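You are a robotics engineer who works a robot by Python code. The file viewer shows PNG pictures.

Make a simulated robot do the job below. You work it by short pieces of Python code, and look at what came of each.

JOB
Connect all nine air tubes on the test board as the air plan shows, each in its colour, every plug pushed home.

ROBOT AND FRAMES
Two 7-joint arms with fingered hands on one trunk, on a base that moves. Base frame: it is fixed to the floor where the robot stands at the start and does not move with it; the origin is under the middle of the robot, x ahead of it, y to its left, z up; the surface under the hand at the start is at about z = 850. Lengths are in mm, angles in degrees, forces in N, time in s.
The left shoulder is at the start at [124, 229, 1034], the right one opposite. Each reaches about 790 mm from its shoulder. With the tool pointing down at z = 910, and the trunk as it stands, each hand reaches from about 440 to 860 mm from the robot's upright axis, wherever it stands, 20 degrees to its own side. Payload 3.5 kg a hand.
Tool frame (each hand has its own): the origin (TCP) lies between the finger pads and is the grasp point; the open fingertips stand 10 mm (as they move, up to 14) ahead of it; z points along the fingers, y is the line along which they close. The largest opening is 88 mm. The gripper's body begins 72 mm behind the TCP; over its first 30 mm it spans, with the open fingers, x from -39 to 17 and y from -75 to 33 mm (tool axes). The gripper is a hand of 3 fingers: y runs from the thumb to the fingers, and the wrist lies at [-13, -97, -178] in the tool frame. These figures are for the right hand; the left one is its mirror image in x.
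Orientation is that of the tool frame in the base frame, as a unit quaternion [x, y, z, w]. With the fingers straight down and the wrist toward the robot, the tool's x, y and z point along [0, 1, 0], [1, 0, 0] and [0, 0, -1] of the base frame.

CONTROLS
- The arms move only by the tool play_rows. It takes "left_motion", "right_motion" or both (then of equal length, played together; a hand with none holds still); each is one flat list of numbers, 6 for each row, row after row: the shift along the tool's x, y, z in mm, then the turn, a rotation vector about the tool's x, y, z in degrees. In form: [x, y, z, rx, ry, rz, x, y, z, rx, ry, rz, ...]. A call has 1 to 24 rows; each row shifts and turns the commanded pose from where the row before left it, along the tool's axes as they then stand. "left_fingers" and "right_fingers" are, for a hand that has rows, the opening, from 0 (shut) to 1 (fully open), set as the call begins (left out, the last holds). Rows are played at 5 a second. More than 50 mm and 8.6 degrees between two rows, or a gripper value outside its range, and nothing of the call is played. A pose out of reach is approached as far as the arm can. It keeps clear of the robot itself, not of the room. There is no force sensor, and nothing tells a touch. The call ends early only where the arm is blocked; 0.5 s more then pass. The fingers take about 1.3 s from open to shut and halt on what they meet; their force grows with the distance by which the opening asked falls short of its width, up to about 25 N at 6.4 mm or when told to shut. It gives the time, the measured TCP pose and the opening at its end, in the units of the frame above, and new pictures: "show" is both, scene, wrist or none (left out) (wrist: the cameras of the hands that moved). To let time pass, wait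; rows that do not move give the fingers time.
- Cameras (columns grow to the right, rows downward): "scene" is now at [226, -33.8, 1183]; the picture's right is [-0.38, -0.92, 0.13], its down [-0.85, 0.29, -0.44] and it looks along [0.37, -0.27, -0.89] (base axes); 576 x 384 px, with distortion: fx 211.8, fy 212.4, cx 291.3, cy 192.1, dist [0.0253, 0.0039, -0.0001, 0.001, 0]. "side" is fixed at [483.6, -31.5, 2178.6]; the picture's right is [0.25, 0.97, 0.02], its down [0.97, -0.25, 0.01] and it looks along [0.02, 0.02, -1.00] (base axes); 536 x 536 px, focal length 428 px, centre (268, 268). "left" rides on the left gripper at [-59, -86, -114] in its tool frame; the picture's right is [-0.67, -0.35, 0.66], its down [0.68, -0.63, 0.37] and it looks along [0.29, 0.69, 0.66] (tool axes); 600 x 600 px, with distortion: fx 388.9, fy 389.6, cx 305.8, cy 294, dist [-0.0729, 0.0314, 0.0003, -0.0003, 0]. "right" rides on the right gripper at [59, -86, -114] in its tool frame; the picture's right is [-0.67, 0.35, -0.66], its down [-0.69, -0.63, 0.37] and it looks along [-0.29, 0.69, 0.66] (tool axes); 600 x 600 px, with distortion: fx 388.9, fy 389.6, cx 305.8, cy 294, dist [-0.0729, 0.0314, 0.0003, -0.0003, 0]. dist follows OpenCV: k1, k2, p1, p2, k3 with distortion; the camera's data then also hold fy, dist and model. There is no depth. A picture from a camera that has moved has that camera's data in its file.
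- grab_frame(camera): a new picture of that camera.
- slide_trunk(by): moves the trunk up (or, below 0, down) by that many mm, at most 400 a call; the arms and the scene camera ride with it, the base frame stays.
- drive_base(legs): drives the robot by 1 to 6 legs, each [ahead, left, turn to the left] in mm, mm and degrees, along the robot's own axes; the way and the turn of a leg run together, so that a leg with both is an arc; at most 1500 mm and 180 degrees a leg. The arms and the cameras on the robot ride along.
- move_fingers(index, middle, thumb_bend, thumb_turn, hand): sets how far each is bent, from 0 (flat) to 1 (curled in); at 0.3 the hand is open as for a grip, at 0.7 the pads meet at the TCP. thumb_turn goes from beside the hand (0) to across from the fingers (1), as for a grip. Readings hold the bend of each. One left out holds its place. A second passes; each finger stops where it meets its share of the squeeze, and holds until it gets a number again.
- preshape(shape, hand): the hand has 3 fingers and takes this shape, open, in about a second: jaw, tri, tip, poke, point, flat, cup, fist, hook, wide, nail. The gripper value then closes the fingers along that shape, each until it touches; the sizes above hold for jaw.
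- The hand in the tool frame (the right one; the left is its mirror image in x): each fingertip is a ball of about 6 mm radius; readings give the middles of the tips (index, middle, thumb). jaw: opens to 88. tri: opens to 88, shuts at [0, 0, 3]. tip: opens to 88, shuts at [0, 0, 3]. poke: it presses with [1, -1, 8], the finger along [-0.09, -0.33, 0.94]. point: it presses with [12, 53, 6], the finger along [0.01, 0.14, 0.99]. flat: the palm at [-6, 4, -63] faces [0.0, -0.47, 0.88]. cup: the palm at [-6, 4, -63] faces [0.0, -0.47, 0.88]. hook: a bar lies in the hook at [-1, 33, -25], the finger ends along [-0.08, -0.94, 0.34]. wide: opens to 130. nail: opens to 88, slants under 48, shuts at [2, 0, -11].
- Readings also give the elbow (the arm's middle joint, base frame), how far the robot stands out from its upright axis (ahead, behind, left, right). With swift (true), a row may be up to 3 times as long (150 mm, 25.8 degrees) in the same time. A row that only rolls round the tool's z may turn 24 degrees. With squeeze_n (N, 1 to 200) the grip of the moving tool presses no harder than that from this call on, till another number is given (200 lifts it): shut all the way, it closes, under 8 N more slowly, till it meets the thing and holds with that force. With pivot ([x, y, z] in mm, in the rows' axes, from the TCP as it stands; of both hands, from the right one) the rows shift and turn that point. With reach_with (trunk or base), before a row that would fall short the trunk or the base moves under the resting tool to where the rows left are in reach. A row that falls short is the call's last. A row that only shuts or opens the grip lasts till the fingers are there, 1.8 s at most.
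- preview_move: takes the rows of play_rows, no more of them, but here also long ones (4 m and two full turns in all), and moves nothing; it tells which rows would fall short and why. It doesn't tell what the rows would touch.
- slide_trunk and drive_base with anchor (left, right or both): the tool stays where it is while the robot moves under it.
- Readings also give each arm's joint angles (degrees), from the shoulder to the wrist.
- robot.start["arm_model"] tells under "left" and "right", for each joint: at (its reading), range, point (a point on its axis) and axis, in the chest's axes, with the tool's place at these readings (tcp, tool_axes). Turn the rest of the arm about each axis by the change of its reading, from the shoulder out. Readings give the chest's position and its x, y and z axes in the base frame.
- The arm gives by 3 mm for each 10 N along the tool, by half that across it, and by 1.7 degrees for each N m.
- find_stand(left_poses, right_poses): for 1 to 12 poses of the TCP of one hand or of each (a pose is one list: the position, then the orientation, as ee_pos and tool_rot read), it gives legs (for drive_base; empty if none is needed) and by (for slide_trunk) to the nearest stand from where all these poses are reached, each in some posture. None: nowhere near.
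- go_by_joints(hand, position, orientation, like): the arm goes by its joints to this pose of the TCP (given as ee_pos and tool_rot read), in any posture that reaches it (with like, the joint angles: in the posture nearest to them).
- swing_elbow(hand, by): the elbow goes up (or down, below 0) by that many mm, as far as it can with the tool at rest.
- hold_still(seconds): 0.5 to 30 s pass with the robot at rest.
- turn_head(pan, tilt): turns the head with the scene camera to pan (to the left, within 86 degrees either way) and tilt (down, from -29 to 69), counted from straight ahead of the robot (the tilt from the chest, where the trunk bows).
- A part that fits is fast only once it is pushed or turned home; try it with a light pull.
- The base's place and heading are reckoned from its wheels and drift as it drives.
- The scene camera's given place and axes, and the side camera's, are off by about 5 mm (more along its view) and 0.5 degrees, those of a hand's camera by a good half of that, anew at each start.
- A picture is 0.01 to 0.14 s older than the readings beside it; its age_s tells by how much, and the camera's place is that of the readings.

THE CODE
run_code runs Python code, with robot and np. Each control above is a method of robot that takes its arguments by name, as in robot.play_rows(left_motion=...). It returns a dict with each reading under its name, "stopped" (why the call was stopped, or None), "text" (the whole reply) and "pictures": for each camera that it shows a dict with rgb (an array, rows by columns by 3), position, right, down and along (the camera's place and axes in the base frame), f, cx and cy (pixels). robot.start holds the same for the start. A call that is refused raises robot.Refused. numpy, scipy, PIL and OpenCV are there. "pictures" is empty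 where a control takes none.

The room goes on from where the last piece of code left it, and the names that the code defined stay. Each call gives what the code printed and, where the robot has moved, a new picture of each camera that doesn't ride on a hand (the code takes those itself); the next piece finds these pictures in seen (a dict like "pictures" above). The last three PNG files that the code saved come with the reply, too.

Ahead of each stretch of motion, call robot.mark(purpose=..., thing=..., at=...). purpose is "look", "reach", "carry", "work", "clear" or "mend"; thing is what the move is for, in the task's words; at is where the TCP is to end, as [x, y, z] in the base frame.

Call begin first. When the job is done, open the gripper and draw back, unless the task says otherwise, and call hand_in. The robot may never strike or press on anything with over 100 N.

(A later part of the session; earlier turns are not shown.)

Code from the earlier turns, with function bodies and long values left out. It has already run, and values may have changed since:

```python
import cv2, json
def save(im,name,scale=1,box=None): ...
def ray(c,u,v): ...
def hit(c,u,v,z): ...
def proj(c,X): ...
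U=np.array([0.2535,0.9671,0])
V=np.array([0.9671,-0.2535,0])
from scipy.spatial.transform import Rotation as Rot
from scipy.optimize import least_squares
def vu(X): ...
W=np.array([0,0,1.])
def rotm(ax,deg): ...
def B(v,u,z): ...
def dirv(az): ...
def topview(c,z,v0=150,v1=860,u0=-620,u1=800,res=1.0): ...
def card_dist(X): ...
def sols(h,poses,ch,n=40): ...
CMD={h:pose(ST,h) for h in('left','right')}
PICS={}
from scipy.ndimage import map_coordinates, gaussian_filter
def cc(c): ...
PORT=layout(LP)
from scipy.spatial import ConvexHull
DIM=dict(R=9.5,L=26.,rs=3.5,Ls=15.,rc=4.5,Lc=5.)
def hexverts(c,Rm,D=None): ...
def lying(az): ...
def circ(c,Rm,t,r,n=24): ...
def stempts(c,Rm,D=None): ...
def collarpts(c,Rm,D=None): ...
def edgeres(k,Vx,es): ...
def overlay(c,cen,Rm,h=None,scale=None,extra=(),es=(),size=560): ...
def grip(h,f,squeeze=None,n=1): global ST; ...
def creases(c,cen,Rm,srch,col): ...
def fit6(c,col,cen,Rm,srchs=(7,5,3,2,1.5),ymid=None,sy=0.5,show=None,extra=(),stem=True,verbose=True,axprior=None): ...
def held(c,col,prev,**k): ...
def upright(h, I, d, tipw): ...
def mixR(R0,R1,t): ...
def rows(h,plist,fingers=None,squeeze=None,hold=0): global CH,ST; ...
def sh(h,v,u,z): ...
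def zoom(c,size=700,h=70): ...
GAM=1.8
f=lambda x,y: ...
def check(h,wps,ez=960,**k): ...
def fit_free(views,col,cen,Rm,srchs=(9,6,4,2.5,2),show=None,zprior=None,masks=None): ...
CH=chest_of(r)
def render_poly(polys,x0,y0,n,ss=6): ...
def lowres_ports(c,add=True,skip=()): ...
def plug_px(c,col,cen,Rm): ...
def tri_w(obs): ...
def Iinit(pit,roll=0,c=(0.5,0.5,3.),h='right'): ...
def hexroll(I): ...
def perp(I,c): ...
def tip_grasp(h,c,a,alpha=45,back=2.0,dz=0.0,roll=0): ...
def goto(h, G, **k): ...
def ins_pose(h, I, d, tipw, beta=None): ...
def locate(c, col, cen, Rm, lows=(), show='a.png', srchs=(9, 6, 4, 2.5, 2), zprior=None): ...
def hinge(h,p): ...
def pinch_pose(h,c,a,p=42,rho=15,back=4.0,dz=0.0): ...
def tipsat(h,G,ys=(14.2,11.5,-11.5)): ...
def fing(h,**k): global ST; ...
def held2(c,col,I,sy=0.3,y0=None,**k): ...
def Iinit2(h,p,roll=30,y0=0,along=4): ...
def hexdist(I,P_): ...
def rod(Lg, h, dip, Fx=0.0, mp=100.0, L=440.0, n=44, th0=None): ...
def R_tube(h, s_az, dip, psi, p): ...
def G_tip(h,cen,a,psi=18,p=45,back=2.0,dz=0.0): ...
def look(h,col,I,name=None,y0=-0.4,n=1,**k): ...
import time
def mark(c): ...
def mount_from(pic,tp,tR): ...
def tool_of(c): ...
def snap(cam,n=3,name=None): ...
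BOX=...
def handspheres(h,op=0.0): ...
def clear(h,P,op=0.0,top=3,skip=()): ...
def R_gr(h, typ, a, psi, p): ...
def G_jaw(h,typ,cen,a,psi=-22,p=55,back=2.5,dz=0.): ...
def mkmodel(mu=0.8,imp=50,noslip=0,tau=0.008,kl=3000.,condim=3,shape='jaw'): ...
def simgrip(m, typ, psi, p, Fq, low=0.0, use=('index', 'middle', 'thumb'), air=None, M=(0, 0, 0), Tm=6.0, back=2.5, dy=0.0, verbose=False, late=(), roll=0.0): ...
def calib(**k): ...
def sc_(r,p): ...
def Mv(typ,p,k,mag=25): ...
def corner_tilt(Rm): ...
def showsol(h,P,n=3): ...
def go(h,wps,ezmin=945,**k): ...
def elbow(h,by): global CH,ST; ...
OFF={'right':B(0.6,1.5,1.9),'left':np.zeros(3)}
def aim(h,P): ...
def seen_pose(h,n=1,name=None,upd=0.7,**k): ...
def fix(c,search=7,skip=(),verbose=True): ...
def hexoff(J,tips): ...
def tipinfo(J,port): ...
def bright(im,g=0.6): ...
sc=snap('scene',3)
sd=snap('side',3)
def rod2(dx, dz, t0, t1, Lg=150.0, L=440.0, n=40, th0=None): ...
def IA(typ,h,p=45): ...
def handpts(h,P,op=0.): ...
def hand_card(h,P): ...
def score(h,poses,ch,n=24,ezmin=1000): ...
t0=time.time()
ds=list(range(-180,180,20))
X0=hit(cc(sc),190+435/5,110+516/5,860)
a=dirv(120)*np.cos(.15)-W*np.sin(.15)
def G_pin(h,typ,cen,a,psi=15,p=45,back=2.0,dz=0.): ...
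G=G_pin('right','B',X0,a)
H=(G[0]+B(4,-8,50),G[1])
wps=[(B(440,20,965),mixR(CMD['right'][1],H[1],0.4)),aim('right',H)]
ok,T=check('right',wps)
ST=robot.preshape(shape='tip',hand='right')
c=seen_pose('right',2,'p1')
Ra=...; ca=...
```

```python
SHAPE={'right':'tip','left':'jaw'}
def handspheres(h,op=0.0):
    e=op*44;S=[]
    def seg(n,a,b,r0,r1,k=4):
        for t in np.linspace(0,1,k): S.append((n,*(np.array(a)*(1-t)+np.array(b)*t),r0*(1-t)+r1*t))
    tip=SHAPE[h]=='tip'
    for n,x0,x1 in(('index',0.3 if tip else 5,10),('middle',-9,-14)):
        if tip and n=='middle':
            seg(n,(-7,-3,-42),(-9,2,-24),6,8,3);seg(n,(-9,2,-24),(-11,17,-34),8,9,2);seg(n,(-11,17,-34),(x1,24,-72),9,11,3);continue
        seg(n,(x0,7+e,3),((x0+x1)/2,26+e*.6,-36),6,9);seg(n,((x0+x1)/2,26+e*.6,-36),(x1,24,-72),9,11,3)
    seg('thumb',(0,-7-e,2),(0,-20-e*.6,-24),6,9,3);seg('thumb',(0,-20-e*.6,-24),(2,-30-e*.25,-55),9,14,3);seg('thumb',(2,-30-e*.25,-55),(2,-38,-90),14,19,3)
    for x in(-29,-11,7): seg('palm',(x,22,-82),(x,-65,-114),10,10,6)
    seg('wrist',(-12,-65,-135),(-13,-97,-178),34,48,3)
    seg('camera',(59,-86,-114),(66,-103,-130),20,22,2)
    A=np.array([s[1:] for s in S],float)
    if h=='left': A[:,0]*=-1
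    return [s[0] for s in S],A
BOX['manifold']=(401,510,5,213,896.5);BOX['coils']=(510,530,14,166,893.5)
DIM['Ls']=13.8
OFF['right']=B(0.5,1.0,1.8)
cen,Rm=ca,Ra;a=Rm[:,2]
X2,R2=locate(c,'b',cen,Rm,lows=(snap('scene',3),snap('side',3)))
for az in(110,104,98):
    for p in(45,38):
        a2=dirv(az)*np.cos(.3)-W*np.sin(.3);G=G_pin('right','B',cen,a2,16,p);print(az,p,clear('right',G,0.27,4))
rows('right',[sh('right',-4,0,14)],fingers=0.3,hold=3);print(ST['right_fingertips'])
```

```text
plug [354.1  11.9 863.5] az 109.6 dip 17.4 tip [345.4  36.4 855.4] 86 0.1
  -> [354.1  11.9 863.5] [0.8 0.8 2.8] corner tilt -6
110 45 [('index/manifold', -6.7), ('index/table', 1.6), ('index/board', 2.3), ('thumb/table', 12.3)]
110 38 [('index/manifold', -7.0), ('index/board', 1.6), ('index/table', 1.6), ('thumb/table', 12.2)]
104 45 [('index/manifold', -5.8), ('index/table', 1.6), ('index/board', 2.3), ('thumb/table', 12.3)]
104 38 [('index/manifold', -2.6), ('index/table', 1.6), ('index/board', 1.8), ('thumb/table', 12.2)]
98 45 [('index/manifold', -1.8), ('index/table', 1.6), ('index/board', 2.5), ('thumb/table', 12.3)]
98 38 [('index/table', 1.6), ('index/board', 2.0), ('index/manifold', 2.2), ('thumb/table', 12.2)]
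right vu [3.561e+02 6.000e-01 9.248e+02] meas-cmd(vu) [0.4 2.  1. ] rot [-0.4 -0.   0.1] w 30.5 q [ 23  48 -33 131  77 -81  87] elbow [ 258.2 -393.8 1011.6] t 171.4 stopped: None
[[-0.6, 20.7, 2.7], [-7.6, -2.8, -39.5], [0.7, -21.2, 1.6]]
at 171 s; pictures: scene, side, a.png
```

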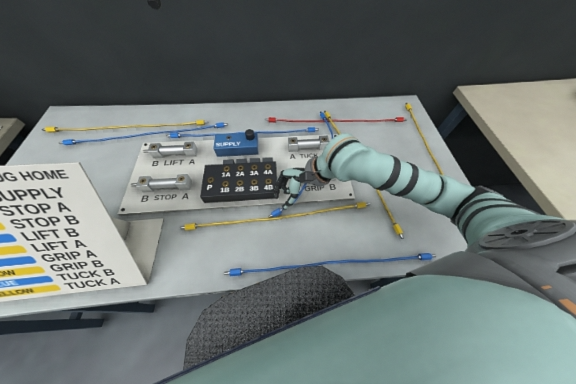

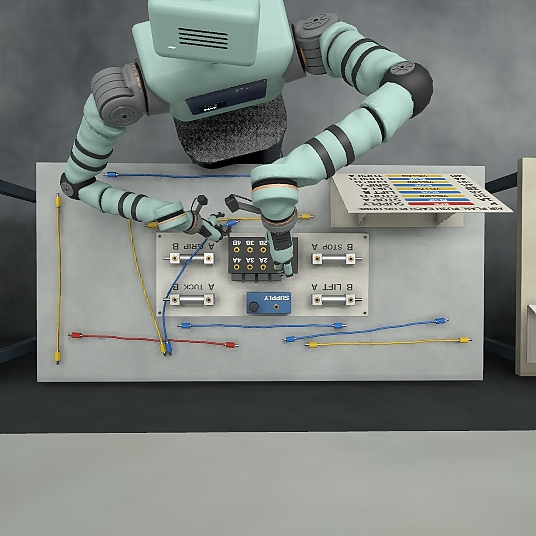

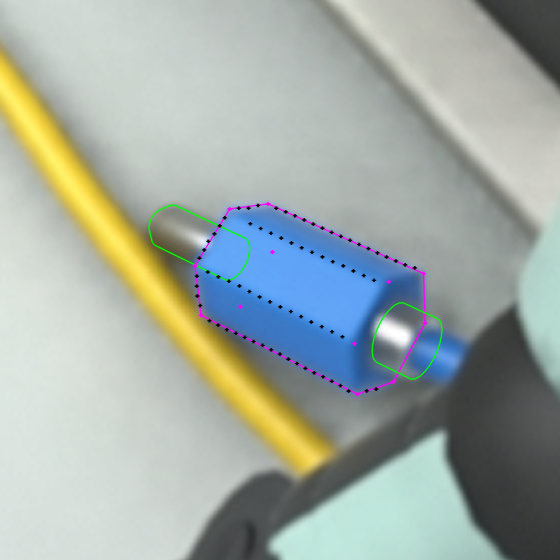

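```python
c=seen_pose('right',2,'p2')
cen,Rm=fit_free([c],'b',cen,Rm,srchs=(6,4,2.5,2),zprior=(862.4,0.5));a=Rm[:,2]
im=np.array(c['rgb']).copy()
for X in[B(401,5,896.5),B(401,213,896.5),B(510,5,896.5),B(401,5,861.3),B(386,20,861.3),B(386,100,861.3)]:
    q=proj(cc(c),X);cv2.drawMarker(im,(int(round(q[0])),int(round(q[1]))),(255,0,255),cv2.MARKER_CROSS,6,1)
save(im,'c.png',1.5)
a2=dirv(106)*np.cos(.28)-W*np.sin(.28);G=G_pin('right','B',cen,a2,11,38,dz=-0.7);print(clear('right',G,0.25,4),vu(G[0]))
```

```text
fix by 1A 1B 2A 2B 3A 3B P STOPA [-0.5 -1.1  0.4] [ 0.13 -0.06  0.06] rms px 0.11
true [357.3  -1.3 925.7] true-cmd [1.6 0.1 1.9]
plug [354.5  12.5 862.5] az 110.1 dip 15.0 tip [345.5  37.1 855.5] 69 0.06
[('index/manifold', -3.3), ('index/table', 1.7), ('index/board', 2.5), ('thumb/table', 8.9)] [356.1   9.  864.2]
at 171 s; pictures: c.png
```

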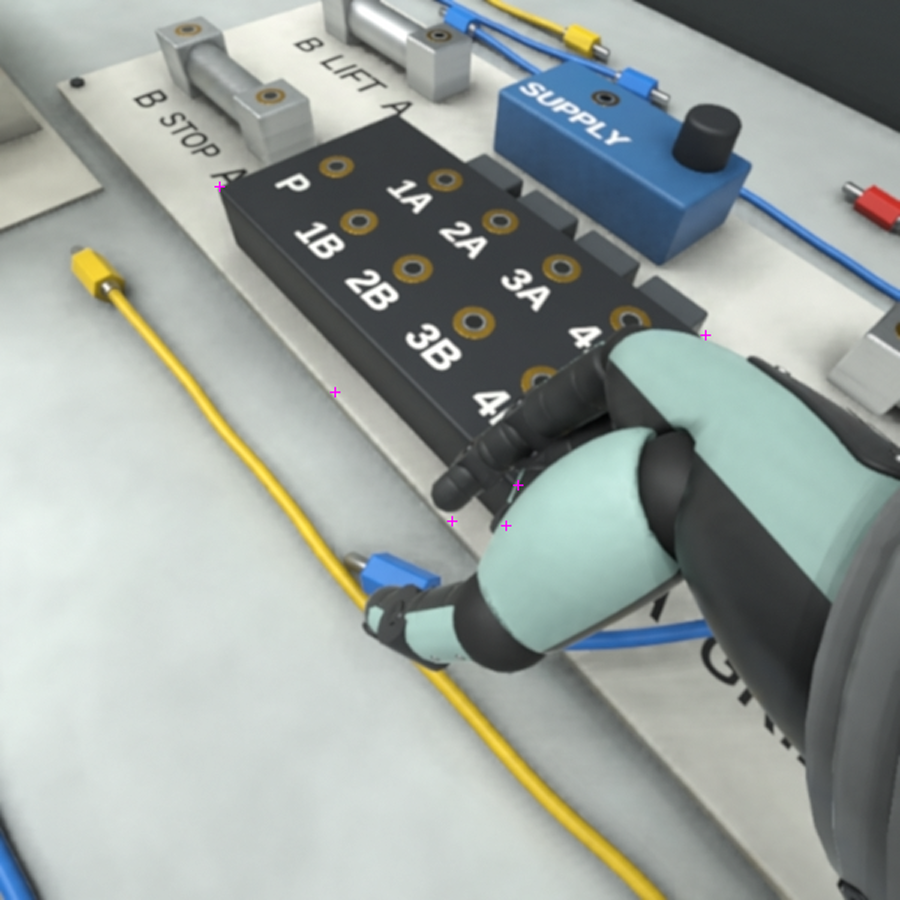

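```python
tp,tR=c['tool'];k=cc(c)
def intool(px,x):
    o,r_=ray(k,*px);o=tR.T@(o-tp);r_=tR.T@r_;t=(x-o[0])/r_[0];return (o+t*r_).round(1),round(t)
for n,px,x in(('tip',(450,495),0),('dip',(482,465),2.5),('pip',(520,437),5),('prox',(590,385),8),('mcp',(635,360),10)): print(n,intool(np.array(px)/1.5,x))
for n,px,x in(('ttip',(382,612),0),('tip1',(402,610),0),('tmcp',(490,630),0),('tbase',(665,470),5)): print(n,intool(np.array(px)/1.5,x))
for az,psi,p,op in[(106,11,38,.22),(102,11,38,.22),(102,8,38,.22),(104,8,35,.22)]:
    a2=dirv(az)*np.cos(.26)-W*np.sin(.26);G=G_pin('right','B',cen,a2,psi,p,dz=-0.7);print(az,psi,p,clear('right',G,op,3))
```

```text
tip (array([-0. , 19.7,  3. ]), 172)
dip (array([  2.5,  22.9, -11.7]), 163)
pip (array([  5. ,  22.6, -28.6]), 152)
prox (array([  8. ,  23.9, -53.2]), 139)
mcp (array([ 10. ,  19.8, -67.5]), 128)
ttip (array([ -0. , -20.9,   6.9]), 153)
tip1 (array([  0. , -22.3,  -2.5]), 144)
tmcp (array([  0. , -34.2, -38.1]), 112)
tbase (array([  5. , -13.8, -75.2]), 101)
106 11 38 [('index/manifold', -2.4), ('index/table', 1.9), ('index/board', 3.2)]
102 11 38 [('index/manifold', 0.4), ('index/table', 1.9), ('index/board', 3.3)]
102 8 38 [('index/manifold', 1.0), ('index/table', 2.7), ('index/board', 4.4)]
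104 8 35 [('index/manifold', 0.8), ('index/table', 2.7), ('index/board', 4.0)]
at 171 s; pictures: none, as the robot has not moved
```

```python
def handspheres(h,op=0.0):
    e=op*44;S=[]
    def seg(n,a,b,r0,r1,k=4):
        for t in np.linspace(0,1,k): S.append((n,*(np.array(a)*(1-t)+np.array(b)*t),r0*(1-t)+r1*t))
    tip=SHAPE[h]=='tip'
    for n,x0,x1 in(('index',0.3 if tip else 5,10),('middle',-9,-14)):
        if tip and n=='middle':
            seg(n,(-7,-3,-42),(-9,2,-24),6,8,3);seg(n,(-9,2,-24),(-11,15,-32),8,8,2);seg(n,(-11,15,-32),(x1,22,-72),8,11,3);continue
        seg(n,(x0,7+e,3),((x0+x1)/2,18+e*.6,-30),6,8);seg(n,((x0+x1)/2,18+e*.6,-30),(x1,22,-72),8,11,4)
    seg('thumb',(0,-7-e,2),(0,-24-e*.7,-38),6,10,4);seg('thumb',(0,-24-e*.7,-38),(2,-32-e*.2,-65),12,18,3);seg('thumb',(2,-32-e*.2,-65),(2,-38,-90),18,19,2)
    for x in(-29,-11,7): seg('palm',(x,22,-82),(x,-65,-114),10,10,6)
    seg('wrist',(-12,-65,-135),(-13,-97,-178),34,48,3)
    seg('camera',(59,-86,-114),(66,-103,-130),20,22,2)
    A=np.array([s[1:] for s in S],float)
    if h=='left': A[:,0]*=-1
    return [s[0] for s in S],A
BOX['manifold']=(401,510,7,213,896.5)
a2=dirv(108)*np.cos(.26)-W*np.sin(.26);G=G_pin('right','B',cen,a2,12,40,dz=-1.2);print(clear('right',G,0.27,4),vu(G[0]))
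go('right',[aim('right',(G[0]-G[1][:,2]*18,G[1])),aim('right',G)],fingers=0.27,dp=18)
c0=seen_pose('right',1,'p3',upd=0)
grip('right',0,25)
c=seen_pose('right',1,'p4',upd=0)
I=fit6(c,'b',cen,Rm,show='a.png',ymid=-0.4,sy=0.3);print(hexoff(I,c['tips']));save(zoom(c0),'b.png')
```

```text
[('index/table', 0.7), ('index/board', 2.9), ('index/manifold', 3.7), ('thumb/table', 8.9)] [356.2   9.1 863.7]
right vu [355.4   9.5 862.7] meas-cmd(vu) [0.5 0.7 0.9] rot [-0.   0.1  0.1] w 22.5 q [ 12  39 -36 128  51 -78  92] elbow [ 201.1 -372.7  968.1] t 172.9 stopped: None
fix by 1A 1B 2A 2B 3A 3B 4A 4B P GRIPA [-0.  -0.5  1.1] [-0.02 -0.06  0.03] rms px 0.06
true [355.2   8.8 864.1] true-cmd [0.3 0.1 2.3]
right vu [355.1   9.5 864.3] meas-cmd(vu) [0.2 0.7 2.5] rot [-0.   0.1  0.1] w 8.1 q [ 12  39 -36 128  51 -78  92] elbow [ 201.8 -373.2  967.4] t 174.1 stopped: None
[[1.2, 10.6, 4.2], [-7.6, -3.6, -43.1], [0.3, -10.8, 3.0]] [0.65, 0.96, 0.66, 1.0]
fix by 1A 1B 2A 2B 3A 3B 4A 4B P GRIPA [1.2 0.3 0. ] [ 0.07 -0.01  0.  ] rms px 0.07
true [355.7   9.3 864. ] true-cmd [0.8 0.5 2.1]
in hand: centre [ 3.9 -0.5  3.5] axis pitch 38.6 yaw -3.8 tip [20.5 -2.3 24.2] n 44 21 10 med 0.17 dr 0.36 | world tilt 74.7
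('off flat centre', array([ 2.3,  4.5, -2.7]), 'along', array([ -1.9, -43.3,  -2. ]), 'r', array([11.3, 21. , 10.7]))
at 174 s; pictures: scene, side, a.png, b.png
```

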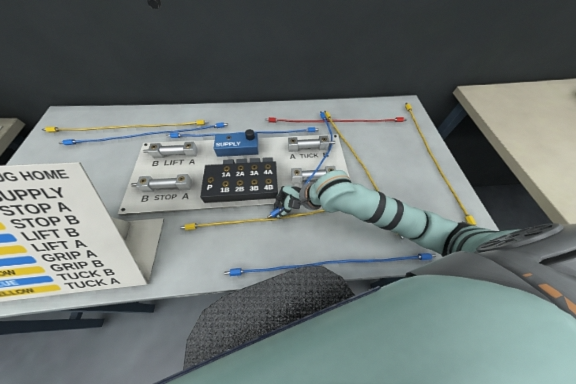

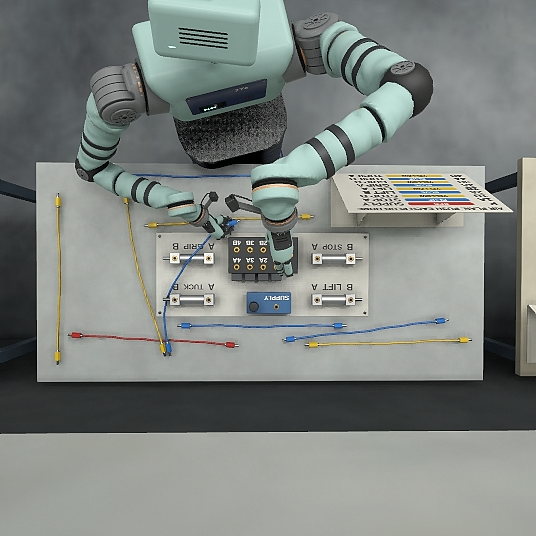

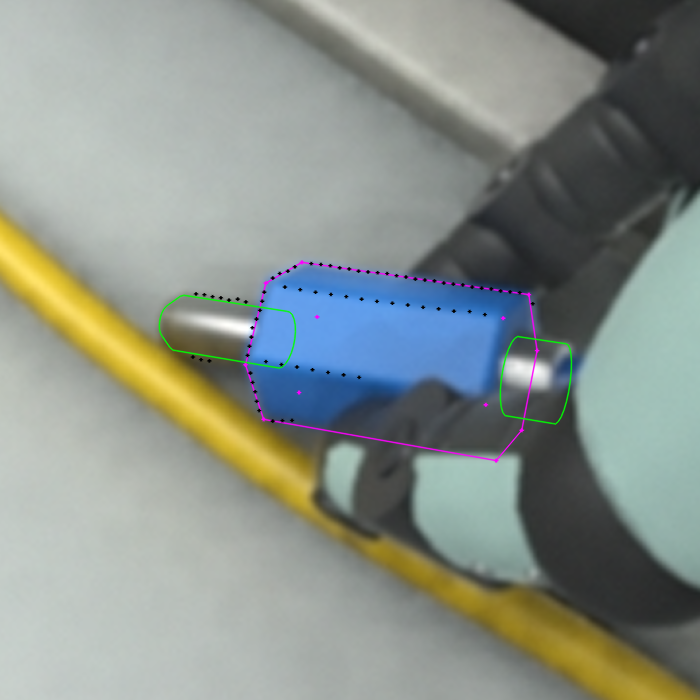

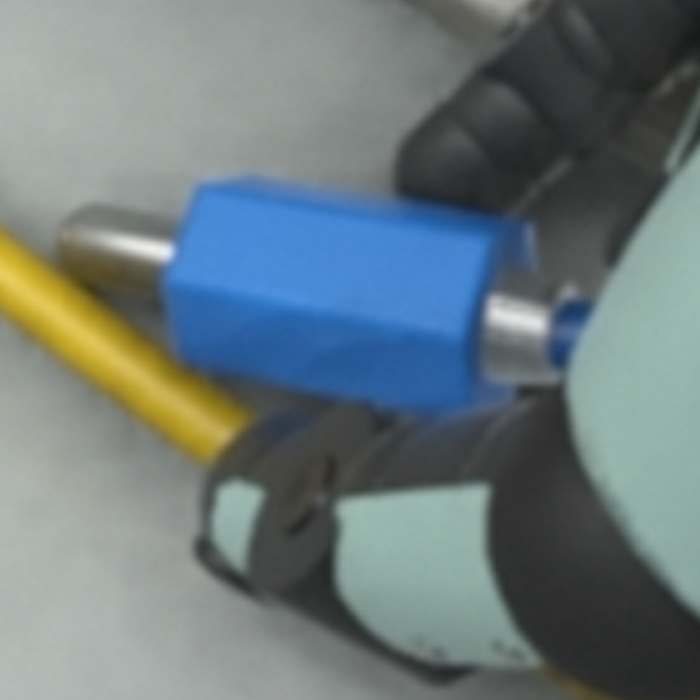

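```python
def rodreach(h,dip,reach,Lg=150):
    lo,hi=-330,400;r=None
    for _ in range(9):
        m_=(lo+hi)/2;r=rod(Lg,h,dip,m_)
        if r['x'][-1]+18>reach: hi=m_
        else: lo=m_
    xe=r['x'][-1]+18;return dict(M=round(r['M']/1e3),Fx=round(m_),N=round(r['N']),reach=round(xe),h150=round(float(np.interp(xe-150,r['x'],r['z']))),top=round(r['z'].max()),end=round(np.degrees(r['th'][-1])))
t0=time.time()
for h_,dip,re_ in[(80,10,462),(120,25,430),(150,35,400),(150,45,370),(130,60,345),(100,75,330),(75,85,321),(75,85,290),(75,85,260),(75,70,321),(75,70,290)]: print(h_,dip,re_,rodreach(h_,dip,re_))
print(time.time()-t0)
```

```text
80 10 462 {'M': 33, 'Fx': -89, 'N': 290, 'reach': 462, 'h150': 4, 'top': 85, 'end': 0}
120 25 430 {'M': 35, 'Fx': -329, 'N': 351, 'reach': 437, 'h150': 15, 'top': 137, 'end': 0}
150 35 400 {'M': 23, 'Fx': -257, 'N': 388, 'reach': 402, 'h150': 121, 'top': 187, 'end': -43}
150 45 370 {'M': 25, 'Fx': -206, 'N': 371, 'reach': 373, 'h150': 160, 'top': 202, 'end': -57}
130 60 345 {'M': 26, 'Fx': -180, 'N': 349, 'reach': 341, 'h150': 185, 'top': 206, 'end': -67}
100 75 330 {'M': 29, 'Fx': -166, 'N': 306, 'reach': 331, 'h150': 176, 'top': 196, 'end': -64}
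75 85 321 {'M': 28, 'Fx': -163, 'N': 282, 'reach': 321, 'h150': 168, 'top': 186, 'end': -63}
75 85 290 {'M': 22, 'Fx': -180, 'N': 314, 'reach': 291, 'h150': 190, 'top': 195, 'end': -76}
75 85 260 {'M': 19, 'Fx': -186, 'N': 340, 'reach': 262, 'h150': 201, 'top': 201, 'end': -88}
75 70 321 {'M': 17, 'Fx': -212, 'N': 347, 'reach': 324, 'h150': 177, 'top': 184, 'end': -72}
75 70 290 {'M': 17, 'Fx': -212, 'N': 347, 'reach': 324, 'h150': 177, 'top': 184, 'end': -72}
1.9081921577453613
at 174 s; pictures: none, as the robot has not moved
```

```python
def Rp(h,typ,az,dip,psi=0,p=45): return R_gr(h,typ,dirv(az)*np.cos(np.radians(dip))-W*np.sin(np.radians(dip)),psi,p)
p=39
wps=[(B(348,0,925),Rp('right','B',120,12,12,p)),(B(285,-115,930),Rp('right','B',162,8,10,p)),(B(288,-290,925),Rp('right','B',200,5,10,p))]
ok,T=check('right',wps);print(T['hist'][:,0].round()[::3]);print([clear('right',w_,0.1,2) for w_ in wps])
```

```text
track {'Q': [19.0, 82.0, -36.0, 109.0, 157.0, -115.0, -12.0], 'err': 0.0, 'mg': 7.0, 'ez': 977.0, 'card': 399.0, 'self': 96.0, 'trav': 121.0}
13 rows: every row is in reach
[[  12.   39.  -36.  128.   51.  -78.   92.]
 [  18.   53.  -31.  131.   81.  -71.   72.]
 [  15.   64.  -28.  128.  113.  -70.   35.]
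 [  13.   72.  -27.  120.  139.  -89.   10.]
 [  17.   80.  -34.  110.  156. -113.   -8.]]
[[('index/manifold', 43.4), ('middle/manifold', 46.7)], [('index/table', 69.1), ('thumb/table', 73.5)], [('index/table', 64.2), ('thumb/table', 68.6)]]
at 174 s; pictures: scene, side
```

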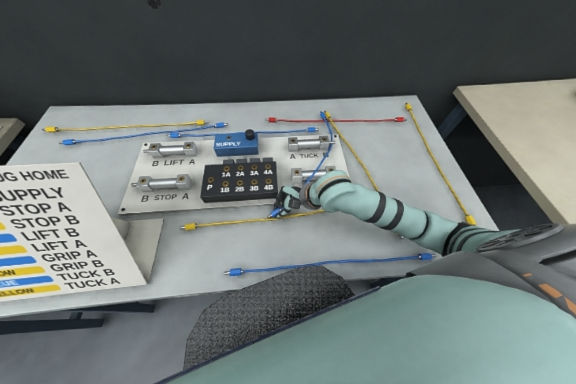

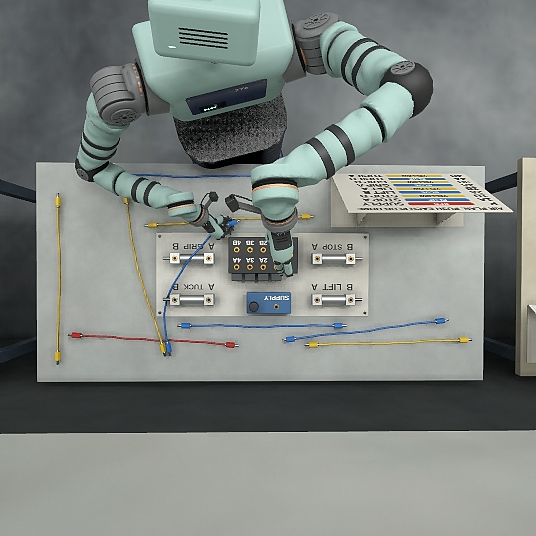

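```python
robot.mark(purpose='mend',thing='blue tube, slide it out from under the piston rod',at=wps[-1][0].tolist())
go('right',wps,dp=35)
c=snap('right',1,'p5');sd=snap('side',2);sc=snap('scene',1)
J=held(c,'b',I,ymid=-0.4,sy=0.2,show='a.png');print(hexoff(J,c['tips']))
save(topview(cc(sd),865,220,820,-450,100,0.7),'b.png');save(sc,'c.png',4,(260,90,460,270))
```

```text
right vu [ 287.7 -288.7  925.9] meas-cmd(vu) [-0.2  1.2  0.9] rot [-0.3 -0.   0.1] w 6.9 q [  14   79  -30  110  157 -118   -8] elbow [ 223.9 -491.1 1144. ] t 177.4 stopped: None
in hand: centre [ 4.5 -0.7  3.4] axis pitch 46.5 yaw -5.6 tip [23.6 -3.3 21.6] n 45 21 15 med 0.14 dr 0.37 | world tilt 93.4
('off flat centre', array([ 2.7,  9.4, -2.6]), 'along', array([ -2.9, -44.6,  -2.3]), 'r', array([11.4, 31.9, 10.7]))
at 177 s; pictures: scene, side, a.png, b.png, c.png
```

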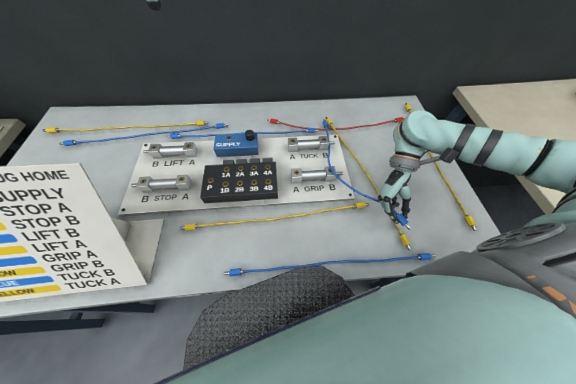

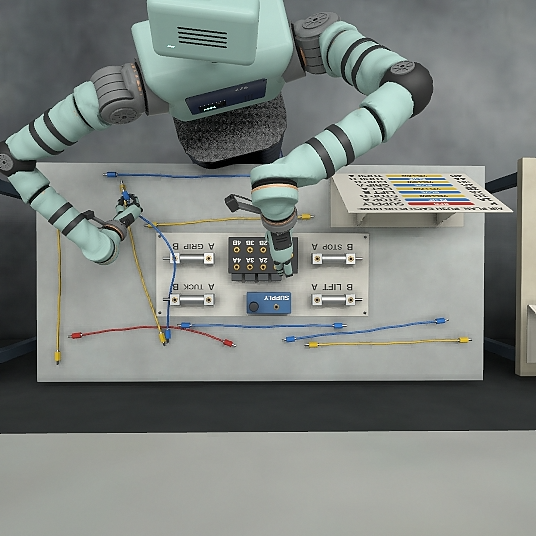

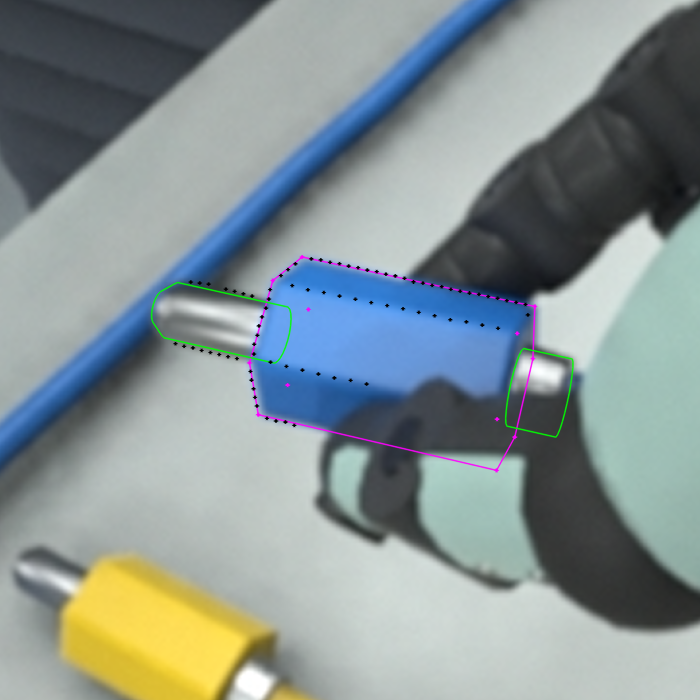

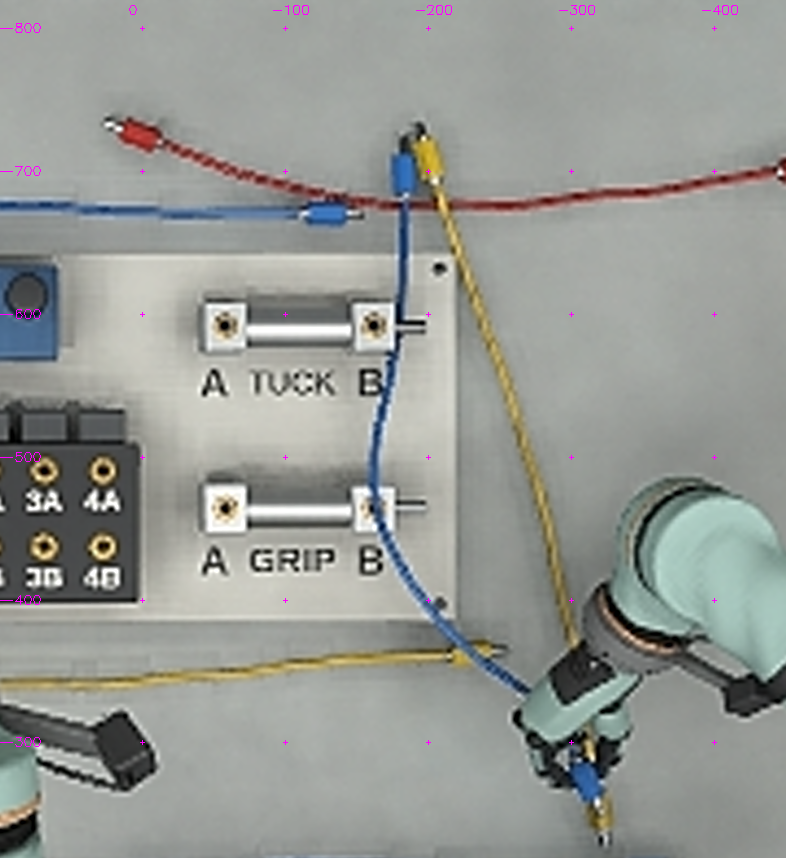

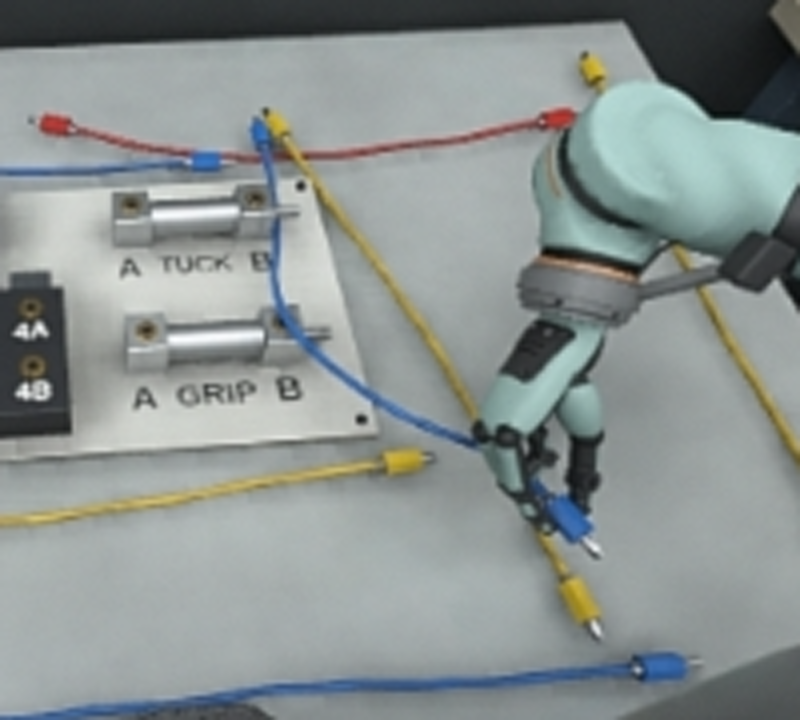

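```python
print(GAM)
def colorness(im,col):
    im=255*(np.array(im).astype(float)/255)**GAM;r,g,b=im[...,0],im[...,1],im[...,2]
    return np.clip({'y':(r+g)/2-b,'b':b-r,'r':r-(g+b)/2}[col],-3,None)
def gimg(c):
    if '_g' not in c: c['_g']=255*(np.array(c['rgb']).astype(float)/255)**0.6
    return c['_g']
def sampc(im,q):
    q=np.asarray(q,np.float32);sh_=q.shape[:-1];q=q.reshape(1,-1,2)
    o=cv2.remap(im.astype(np.float32) if im.dtype!=np.float32 else im,q[...,0],q[...,1],cv2.INTER_LINEAR,borderMode=cv2.BORDER_REPLICATE);return o.reshape(sh_+im.shape[2:])
def thumbmask(c,q,y=-11.3):
    k=cc(c);tp,tR=c['tool'];mx=1 if c['cam']=='right' else -1
    P=np.array([[0.3*mx,y,2.8],[0,y-3,-3],[0,y-6,-10],[0,y-10,-20],[0,y-15,-32],[1*mx,y-18,-42],[2*mx,y-20,-55]]);r=np.array([7.3,8.3,7.5,8,9.5,12,17])
    X=tp+P@tR.T;tq=proj(k,X);rad=r*k['f']/((X-k['position'])@k['along'])
    return (np.linalg.norm(np.atleast_2d(q)[:,None]-tq[None],axis=2)<rad).any(1)
def outline(c,cen,Rm):
    # sample points (3-D) with image normals on the hexagon's silhouette and on the stem
    k=cc(c);Vx=hexverts(cen,Rm);p=proj(k,Vx);hv=ConvexHull(p).vertices;ctr=p.mean(0);a=Rm[:,2];h=DIM['L']/2
    S=stempts(cen,Rm);ps=proj(k,S);pc=proj(k,np.vstack([collarpts(cen,Rm),circ(cen,Rm,-30,4)]));toward=(k['position']-cen)@a
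    def inside(poly,q,m):
        eq=ConvexHull(poly).equations;return (q@eq[:,:2].T+eq[:,2]).max(1)<m
    X=[];N=[]
    for i,j in zip(hv,np.roll(hv,-1)):
        e=p[j]-p[i];Ln=np.linalg.norm(e)
        if Ln<4: continue
        n=np.array([e[1],-e[0]])/Ln;n*=np.sign(n@(p[i]-ctr));t=np.linspace(1.5/Ln,1-1.5/Ln,int(max(2,Ln/2.2)))[:,None];X.append(Vx[i]*(1-t)+Vx[j]*t);N.append(np.tile(n,(len(t),1)))
    X=np.vstack(X);N=np.vstack(N);q=proj(k,X);ok=~inside(ps,q+2*N,1.5)&~inside(pc,q+2*N,1.5);X,N=X[ok],N[ok];kind=np.zeros(len(X),int)
    hv=ConvexHull(ps).vertices;X2=[];N2=[];c2=ps.mean(0);acc=0
    for i,j in zip(hv,np.roll(hv,-1)):
        e=ps[j]-ps[i];Ln=np.linalg.norm(e);n=np.array([e[1],-e[0]])/max(Ln,1e-6);n*=np.sign(n@(ps[i]-c2));t=acc
        while t<Ln: X2.append(S[i]+(S[j]-S[i])*t/Ln);N2.append(n);t+=1.6
        acc=t-Ln
    X2=np.array(X2);N2=np.array(N2);ok=~inside(p,proj(k,X2),2.5)&((X2-cen)@a>h+0.5)
    X=np.vstack([X,X2[ok]]);N=np.vstack([N,N2[ok]]);kind=np.r_[kind,np.ones(ok.sum(),int)]
    return X,N,kind
def edgeprof(c,col,q,N,kind,ts):
    ch=c.setdefault('_k'+col,colorness(c['rgb'],col).astype(np.float32));g=c.setdefault('_g32',gimg(c).astype(np.float32))
    Q=q[:,None]+N[:,None]*ts[None,:,None];d=N[:,None]*0.9
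    gc=sampc(ch,Q-d)-sampc(ch,Q+d);inn=sampc(ch,Q-d*3);out=sampc(ch,Q+d*3)
    gc=np.where(out<0.6*inn,gc,gc*0.3)
    gl=np.linalg.norm(sampc(g,Q-d)-sampc(g,Q+d),axis=-1)/1.73
    return np.where(kind[:,None]==0,gc,gl)
def support(c,col,cen,Rm,hand=True):
    X,N,kind=outline(c,cen,Rm);q=proj(cc(c),X);ok=~thumbmask(c,q) if hand else np.ones(len(q),bool)
    g=edgeprof(c,col,q[ok],N[ok],kind[ok],np.array([-.7,0,.7])).max(1);return float(np.mean(np.clip(g/np.where(kind[ok]==0,22,18),0,1)))
def refine(c,col,cen,Rm,prior,srchs=(3,2,1.3),hand=True,zcut=None):
    k=cc(c)
    for srch in srchs:
        X,N,kind=outline(c,cen,Rm);q=proj(k,X);ok=~thumbmask(c,q) if hand else np.ones(len(q),bool)
        if zcut is not None: ok&=X[:,2]>zcut
        X,N,kind,q=X[ok],N[ok],kind[ok],q[ok];ts=np.arange(-srch-0.75,srch+0.76,0.25);g=edgeprof(c,col,q,N,kind,ts)
        pk=(g[:,1:-1]>=g[:,:-2])&(g[:,1:-1]>g[:,2:])&(g[:,1:-1]>np.where(kind==0,9,7)[:,None]);sc=np.where(pk,np.minimum(g[:,1:-1],40)*np.exp(-0.5*(ts[1:-1]/srch)**2),0);m=sc.argmax(1)+1;good=sc.max(1)>0
        wt=np.clip(g-0.6*g[np.arange(len(g)),m][:,None],0,None)*(np.abs(ts[None]-ts[m][:,None])<=1.01);t0=(wt*ts).sum(1)/np.maximum(wt.sum(1),1e-9)
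        L=((X-cen)@Rm)[good];Nn=N[good];tq=(q+N*t0[:,None])[good];w_=np.where(kind[good]==0,1,0.8)
        cs=creases(c,cen,Rm,min(srch,3),col)
        if hand and cs: cs=[x for x,m_ in zip(cs,thumbmask(c,np.array([x[2] for x in cs]))) if not m_]
        un=lambda y:(cen+y[:3],Rm@Rot.from_rotvec(np.radians(y[3:6])).as_matrix());n=len(L)+len(cs)
        def f(y):
            c2,R2=un(y);return np.concatenate([w_*((proj(k,c2+L@R2.T)-tq)*Nn).sum(1),0.6*edgeres(k,hexverts(c2,R2),cs),prior(c2,R2)])
        def loss(z):
            rho=np.stack([np.log1p(z),1/(1+z),-1/(1+z)**2]);rho[:,n:]=np.stack([z[n:],np.ones(len(z)-n),np.zeros(len(z)-n)]);return rho
        s=least_squares(f,np.zeros(6),loss=loss,f_scale=max(0.35,srch/5),max_nfev=12);cen,Rm=un(s.x)
    return cen,Rm,[(0,0,x) for x in tq]+cs,float(np.median(np.abs(s.fun[:n]))),(int((kind[good]==0).sum()),len(cs),int((kind[good]==1).sum()))
def inhand(c,col,I,span=(-15,36),ymid=-0.4,show=None,verbose=True,zcut=None,sp=1.2,sa=4.):
    tp,tR=c['tool'];mx=1 if c['cam']=='right' else -1;piv=np.array([0.4*mx,ymid,2.8]);sg=np.sign(I['a'][0]);best=[]
    for dp_ in np.arange(span[0],span[1]+.1,3.):
        Q=rotm([0,1,0],dp_*sg);c0=piv+Q@(I['c']-piv);R0=Q@I['R']
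        best.append((support(c,col,tp+tR@c0,tR@R0),dp_,c0,R0))
    best.sort(key=lambda b:-b[0]);cands=[best[0]]+[b for b in best[1:] if abs(b[1]-best[0][1])>5][:1];res=[]
    for _,dp_,c0,R0 in cands:
        loc0=R0.T@(piv-c0)
        def prior(c2,R2):
            ct=tR.T@(c2-tp);Rt=tR.T@R2;at=Rt[:,2];pin=ct+at*((piv-ct)@at);rv=np.degrees(Rot.from_matrix(Rt@R0.T).as_rotvec())
            return np.r_[(pin[1]-ymid)/0.35*0.6,(Rt.T@(piv-ct)-loc0)/sp*0.6,rv/[sa,15,sa]*0.6]
        cen,Rm,es,med,n=refine(c,col,tp+tR@c0,tR@R0,prior,srchs=(4,2.5,1.5),zcut=zcut);res.append((support(c,col,cen,Rm),cen,Rm,es,med,n))
        if res[-1][0]>0.8: break
    sup,cen,Rm,es,med,n=max(res,key=lambda r:r[0]);ct=tR.T@(cen-tp);at=tR.T@Rm[:,2];LT=DIM['L']/2+DIM['Ls']
    J=dict(c=ct,R=tR.T@Rm,a=at,tip=ct+LT*at,cw=cen,Rw=Rm,tw=cen+LT*Rm[:,2],sup=sup,pic=c,p=np.degrees(np.arctan2(abs(at[0]),at[2])),es=es)
    nrm=np.array([-sg*at[2],0,abs(at[0])])
    if verbose: print('in hand: pitch %.1f yaw %.1f along %.1f out %.1f tip'%(J['p'],np.degrees(np.arcsin(at[1])),(ct-piv)@at,(ct-piv)@nrm),J['tip'].round(1),'support %.2f med %.2f'%(sup,med),n,'tilt %.1f'%np.degrees(np.arccos(-Rm[2,2])))
    if show: save(ovl(J),show)
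    return J
def ovl(J,extra=(),size=600):
    d=dict(J['pic']);d['rgb']=bright(d['rgb'],0.7);return overlay(d,J['cw'],J['Rw'],es=J['es'],extra=extra,size=size)
ims=[]
for nm,I0 in(('n5',Iinit(53,30,(1.2,-1.2,6.1))),('l3',Iinit(47,30,(1.5,-.4,4.5))),('p5',I)):
    d=dict(PICS[nm]);d={k_:v_ for k_,v_ in d.items() if not k_.startswith('_')};d['tool']=tool_of(d)
    t0=time.time();Jx=inhand(d,'b',I0);print(time.time()-t0);ims.append(ovl(Jx))
save(np.hstack(ims),'a.png')
```

```text
1.8
in hand: pitch 54.1 yaw 5.1 along 2.9 out 4.2 tip [21.7  1.9 23.4] support 0.81 med 0.31 (36, 0, 36) tilt 7.9
0.7066967487335205
in hand: pitch 77.7 yaw -3.2 along 1.2 out 1.1 tip [27.2 -2.2  9.8] support 0.88 med 0.23 (39, 3, 44) tilt 62.6
0.6408281326293945
in hand: pitch 45.1 yaw -5.5 along 3.2 out -2.6 tip [23.2 -3.4 21.9] support 0.96 med 0.20 (50, 21, 35) tilt 92.0
0.5799052715301514
at 177 s; pictures: a.png
```

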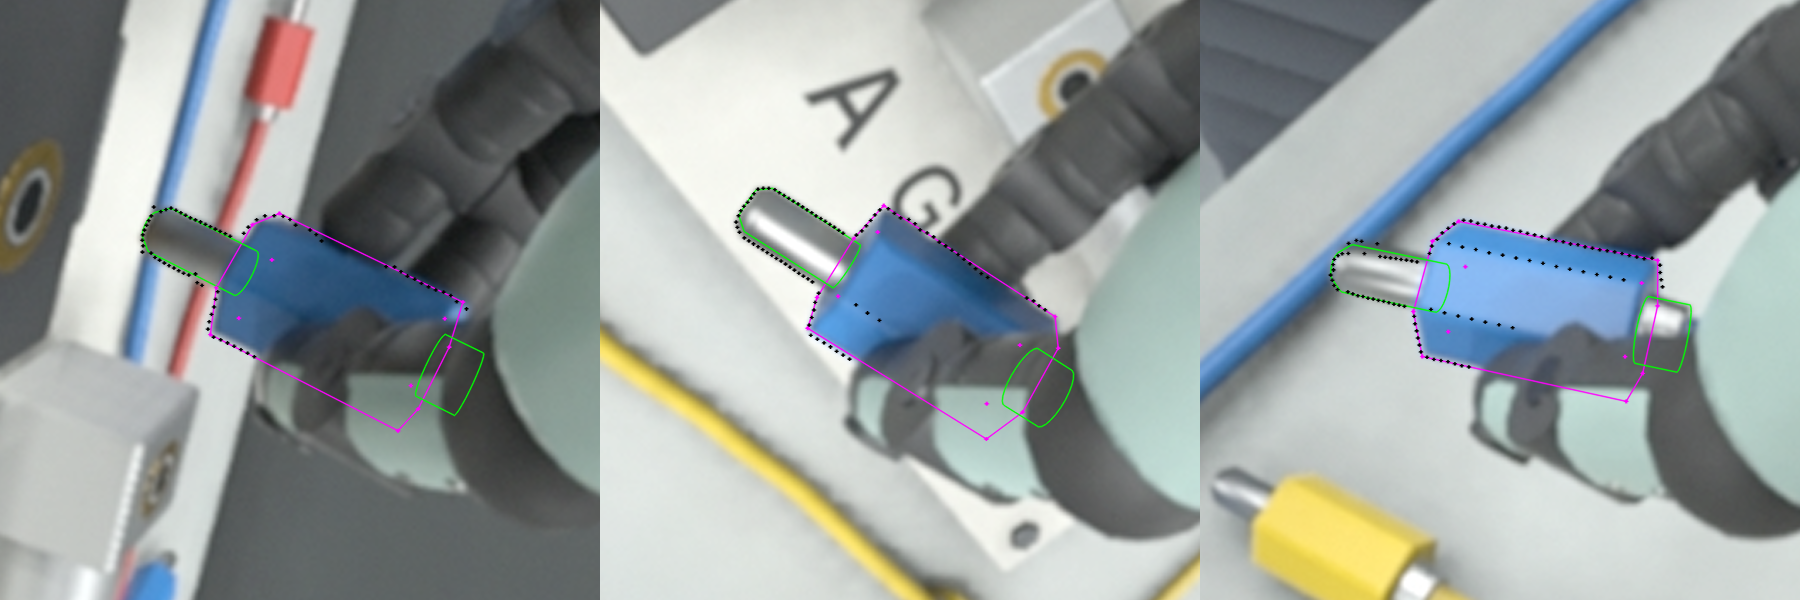

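```python
def portfit(c,X,search=7,rin=0,rout=12):
    k=cc(c);p0=proj(k,X);H_,W_=np.array(c['rgb']).shape[:2] if not isinstance(c['rgb'],np.ndarray) else c['rgb'].shape[:2]
    if not(8<p0[0]<W_-8 and 8<p0[1]<H_-8) or (X-k['position'])@k['along']<30: return None
    if '_br' not in c: im=np.array(c['rgb']).astype(np.float32);c['_br']=im[...,0]-im[...,2]
    br=c['_br'];rs=np.arange(0.5,rout,0.75);an=np.linspace(0,2*np.pi,36,endpoint=False)
    off=proj(k,X+(rs[:,None,None]*np.stack([np.cos(an),np.sin(an),0*an],1)[None]).reshape(-1,3))-p0
    def samp(p): return map_coordinates(br,[off[:,1]+p[1],off[:,0]+p[0]],order=1,mode='nearest').reshape(len(rs),-1)
    ring=(rs>5.8)&(rs<8.6);outm=(rs>10.2)|(rs<3.5);g=np.arange(-search,search+.1,1);D=np.stack(np.meshgrid(g,g),-1).reshape(-1,2)
    Q=(p0+D[:,None]+off[None]).astype(np.float32);S=cv2.remap(br,Q[...,0],Q[...,1],cv2.INTER_LINEAR,borderMode=cv2.BORDER_REPLICATE).reshape(len(D),len(rs),-1)
    sc=np.percentile(S[:,ring].reshape(len(D),-1),25,axis=1)-S[:,outm].mean((1,2));j=sc.argmax()
    if sc[j]<12: return None
    zone=rs>4.2
    def res(p):
        s=samp(p)[zone];return (s-s.mean(1,keepdims=True)).ravel()
    s=least_squares(res,p0+D[j],x_scale=1,loss='soft_l1',f_scale=10,max_nfev=8,jac=lambda p:np.stack([(res(p+[.25,0])-res(p-[.25,0]))*2,(res(p+[0,.25])-res(p-[0,.25]))*2],1))
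    return s.x,sc[j],np.sqrt(np.mean(s.fun**2)),s.x-p0,None
t0=time.time();d_={k_:v_ for k_,v_ in PICS['p4'].items() if not k_.startswith('_')};fix(d_);print(time.time()-t0)
def lean(J): a_=J['Rw'][:,2];return np.degrees(np.arcsin([a_@V,a_@U]))
def portring(k): return [circ(PORT[k],np.eye(3),0,3.4),circ(PORT[k],np.eye(3),0,8.8)]
def watch(h,col,port,I,name=None,upd=0.7,zcut=None,**k):
    c=seen_pose(h,1,name,upd=upd,verbose=False);J=inhand(c,col,I,zcut=zcut,**k);J['port']=port;J['true']=c['tool']
    o,r_=ray(cc(c),*proj(cc(c),J['tw']));t=(PORT[port][2]-o[2])/r_[2];J['flat']=o+t*r_
    print('  tip-port',vu(J['tw']-PORT[port]),'lean',lean(J).round(1),'| if on the face',vu(J['flat']-PORT[port]),'nfix',c['nfix'],'w',ST[h+'_grip_width']);return J
def to_tip(h,J,tipw,right=0.,maxrot=10.):
    # commanded pose that brings the tip to tipw, and takes 'right' of the plug's lean out by turning about the tip
    tp,tR=J['true'];a_=J['Rw'][:,2];ax=np.cross(a_,-W);an=np.degrees(np.arcsin(min(1,np.linalg.norm(ax))))
    Q=rotm(ax/np.linalg.norm(ax),min(an*right,maxrot));p_=tipw+Q@(tp-J['tw']);return CMD[h][0]+p_-tp,Q@CMD[h][1]
I=inhand(PICS['p5'],'b',I);p=45
for d in(-45,-30,-15):
    Ip=Iinit(50,30,I['c']);H=upright('right',Ip,d,PORT['4A']+W*13)
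    wps=[(B(325,-255,985),Rp('right','B',192,38,5,p)),(B(385,-120,1015),Rp('right','B',170,58,0,p)),(B(472,8,985),mixR(Rp('right','B',d+180,75,0,p),H[1],0.3)),aim('right',H)]
    print(d,clear('right',(H[0]-W*27,H[1]),0.1,6)[3:]);ok,T=check('right',wps)
```

```text
fix by 1A 1B 2A 2B 3A 3B 4A 4B P GRIPA [ 0.1 -0.  -0.1] [ 0.01 -0.01  0.02] rms px 0.05
0.10679030418395996
in hand: pitch 45.1 yaw -5.5 along 3.2 out -2.6 tip [23.2 -3.4 21.9] support 0.96 med 0.20 (50, 21, 35) tilt 92.0
-45 [('thumb/coils', 27.1), ('middle/manifold', 33.0), ('middle/coils', 43.4)]
track {'Q': [34.0, 13.0, -45.0, 110.0, 16.0, -119.0, 40.0], 'err': 10.0, 'mg': 4.0, 'ez': 933.0, 'card': 223.0, 'self': 59.0, 'trav': 232.0}
17 rows: every row is in reach
-30 [('thumb/coils', 25.2), ('middle/manifold', 33.0), ('middle/coils', 44.7)]
track {'Q': [29.0, 18.0, -42.0, 117.0, 15.0, -102.0, 20.0], 'err': 8.0, 'mg': 4.0, 'ez': 938.0, 'card': 265.0, 'self': 69.0, 'trav': 216.0}
16 rows: every row is in reach
-15 [('thumb/coils', 23.2), ('middle/manifold', 33.0), ('index/board', 45.7)]
track {'Q': [24.0, 22.0, -36.0, 121.0, 21.0, -86.0, -1.0], 'err': 6.0, 'mg': 4.0, 'ez': 945.0, 'card': 306.0, 'self': 76.0, 'trav': 205.0}
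15 rows: every row is in reach
at 177 s; pictures: scene, side
```

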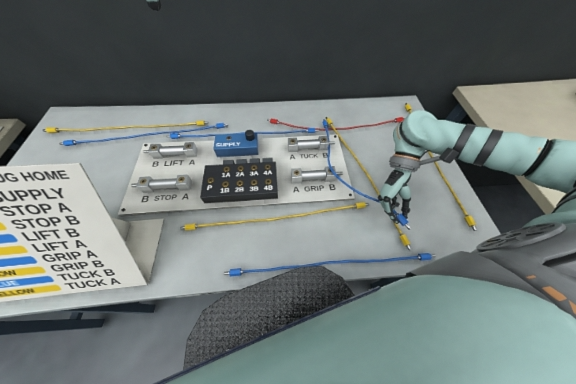

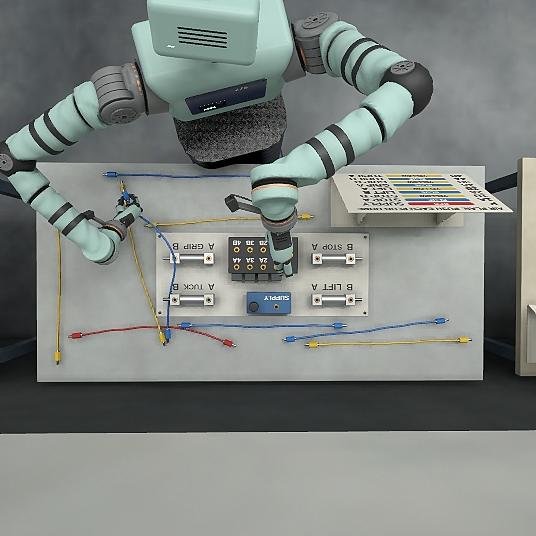

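```python
for d in(-25,-10,5):
    Ip=Iinit(50,30,I['c']);H=upright('right',Ip,d,PORT['4A']+W*13)
    wps=[(B(345,-262,975),Rp('right','B',200,36,5,p)),(B(435,-135,1005),Rp('right','B',190+d/2,58,0,p)),(B(482,8,980),mixR(Rp('right','B',d+180,75,0,p),H[1],0.3)),aim('right',H)]
    print(d);ok,T=check('right',wps);print(T['hist'][:,0].round()[::3])
```

```text
-25
track {'Q': [44.0, 35.0, -58.0, 120.0, 27.0, -101.0, 40.0], 'err': 0.0, 'mg': 8.0, 'ez': 1022.0, 'card': 279.0, 'self': 115.0, 'trav': 146.0}
15 rows: every row is in reach
[[  14.   79.  -30.  110.  157. -118.   -8.]
 [   8.   85.  -17.  117.  150. -104.  -25.]
 [   3.   83.   -2.  124.  136.  -87.  -30.]
 [  24.   72.  -17.  130.  101.  -75.   -4.]
 [  42.   49.  -42.  130.   59.  -95.   35.]
 [  44.   35.  -58.  120.   27. -101.   40.]]
-10
track {'Q': [34.0, 37.0, -48.0, 122.0, 26.0, -80.0, 12.0], 'err': 0.0, 'mg': 8.0, 'ez': 1000.0, 'card': 319.0, 'self': 111.0, 'trav': 147.0}
15 rows: every row is in reach
[[  14.   79.  -30.  110.  157. -118.   -8.]
 [   8.   85.  -18.  117.  150. -104.  -24.]
 [   4.   83.   -3.  123.  137.  -89.  -32.]
 [  23.   71.  -15.  127.  110.  -78.  -15.]
 [  37.   51.  -35.  129.   66.  -84.   12.]
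 [  34.   37.  -48.  122.   26.  -80.   12.]]
5
track {'Q': [27.0, 36.0, -36.0, 122.0, 39.0, -66.0, -19.0], 'err': 0.0, 'mg': 8.0, 'ez': 984.0, 'card': 355.0, 'self': 120.0, 'trav': 135.0}
15 rows: every row is in reach
[[  14.   79.  -30.  110.  157. -118.   -8.]
 [   8.   85.  -18.  116.  150. -104.  -24.]
 [   5.   82.   -4.  123.  139.  -90.  -33.]
 [  24.   70.  -15.  124.  116.  -82.  -24.]
 [  34.   51.  -29.  126.   77.  -78.  -11.]
 [  27.   36.  -36.  122.   39.  -66.  -19.]]
at 177 s; pictures: scene, side
```

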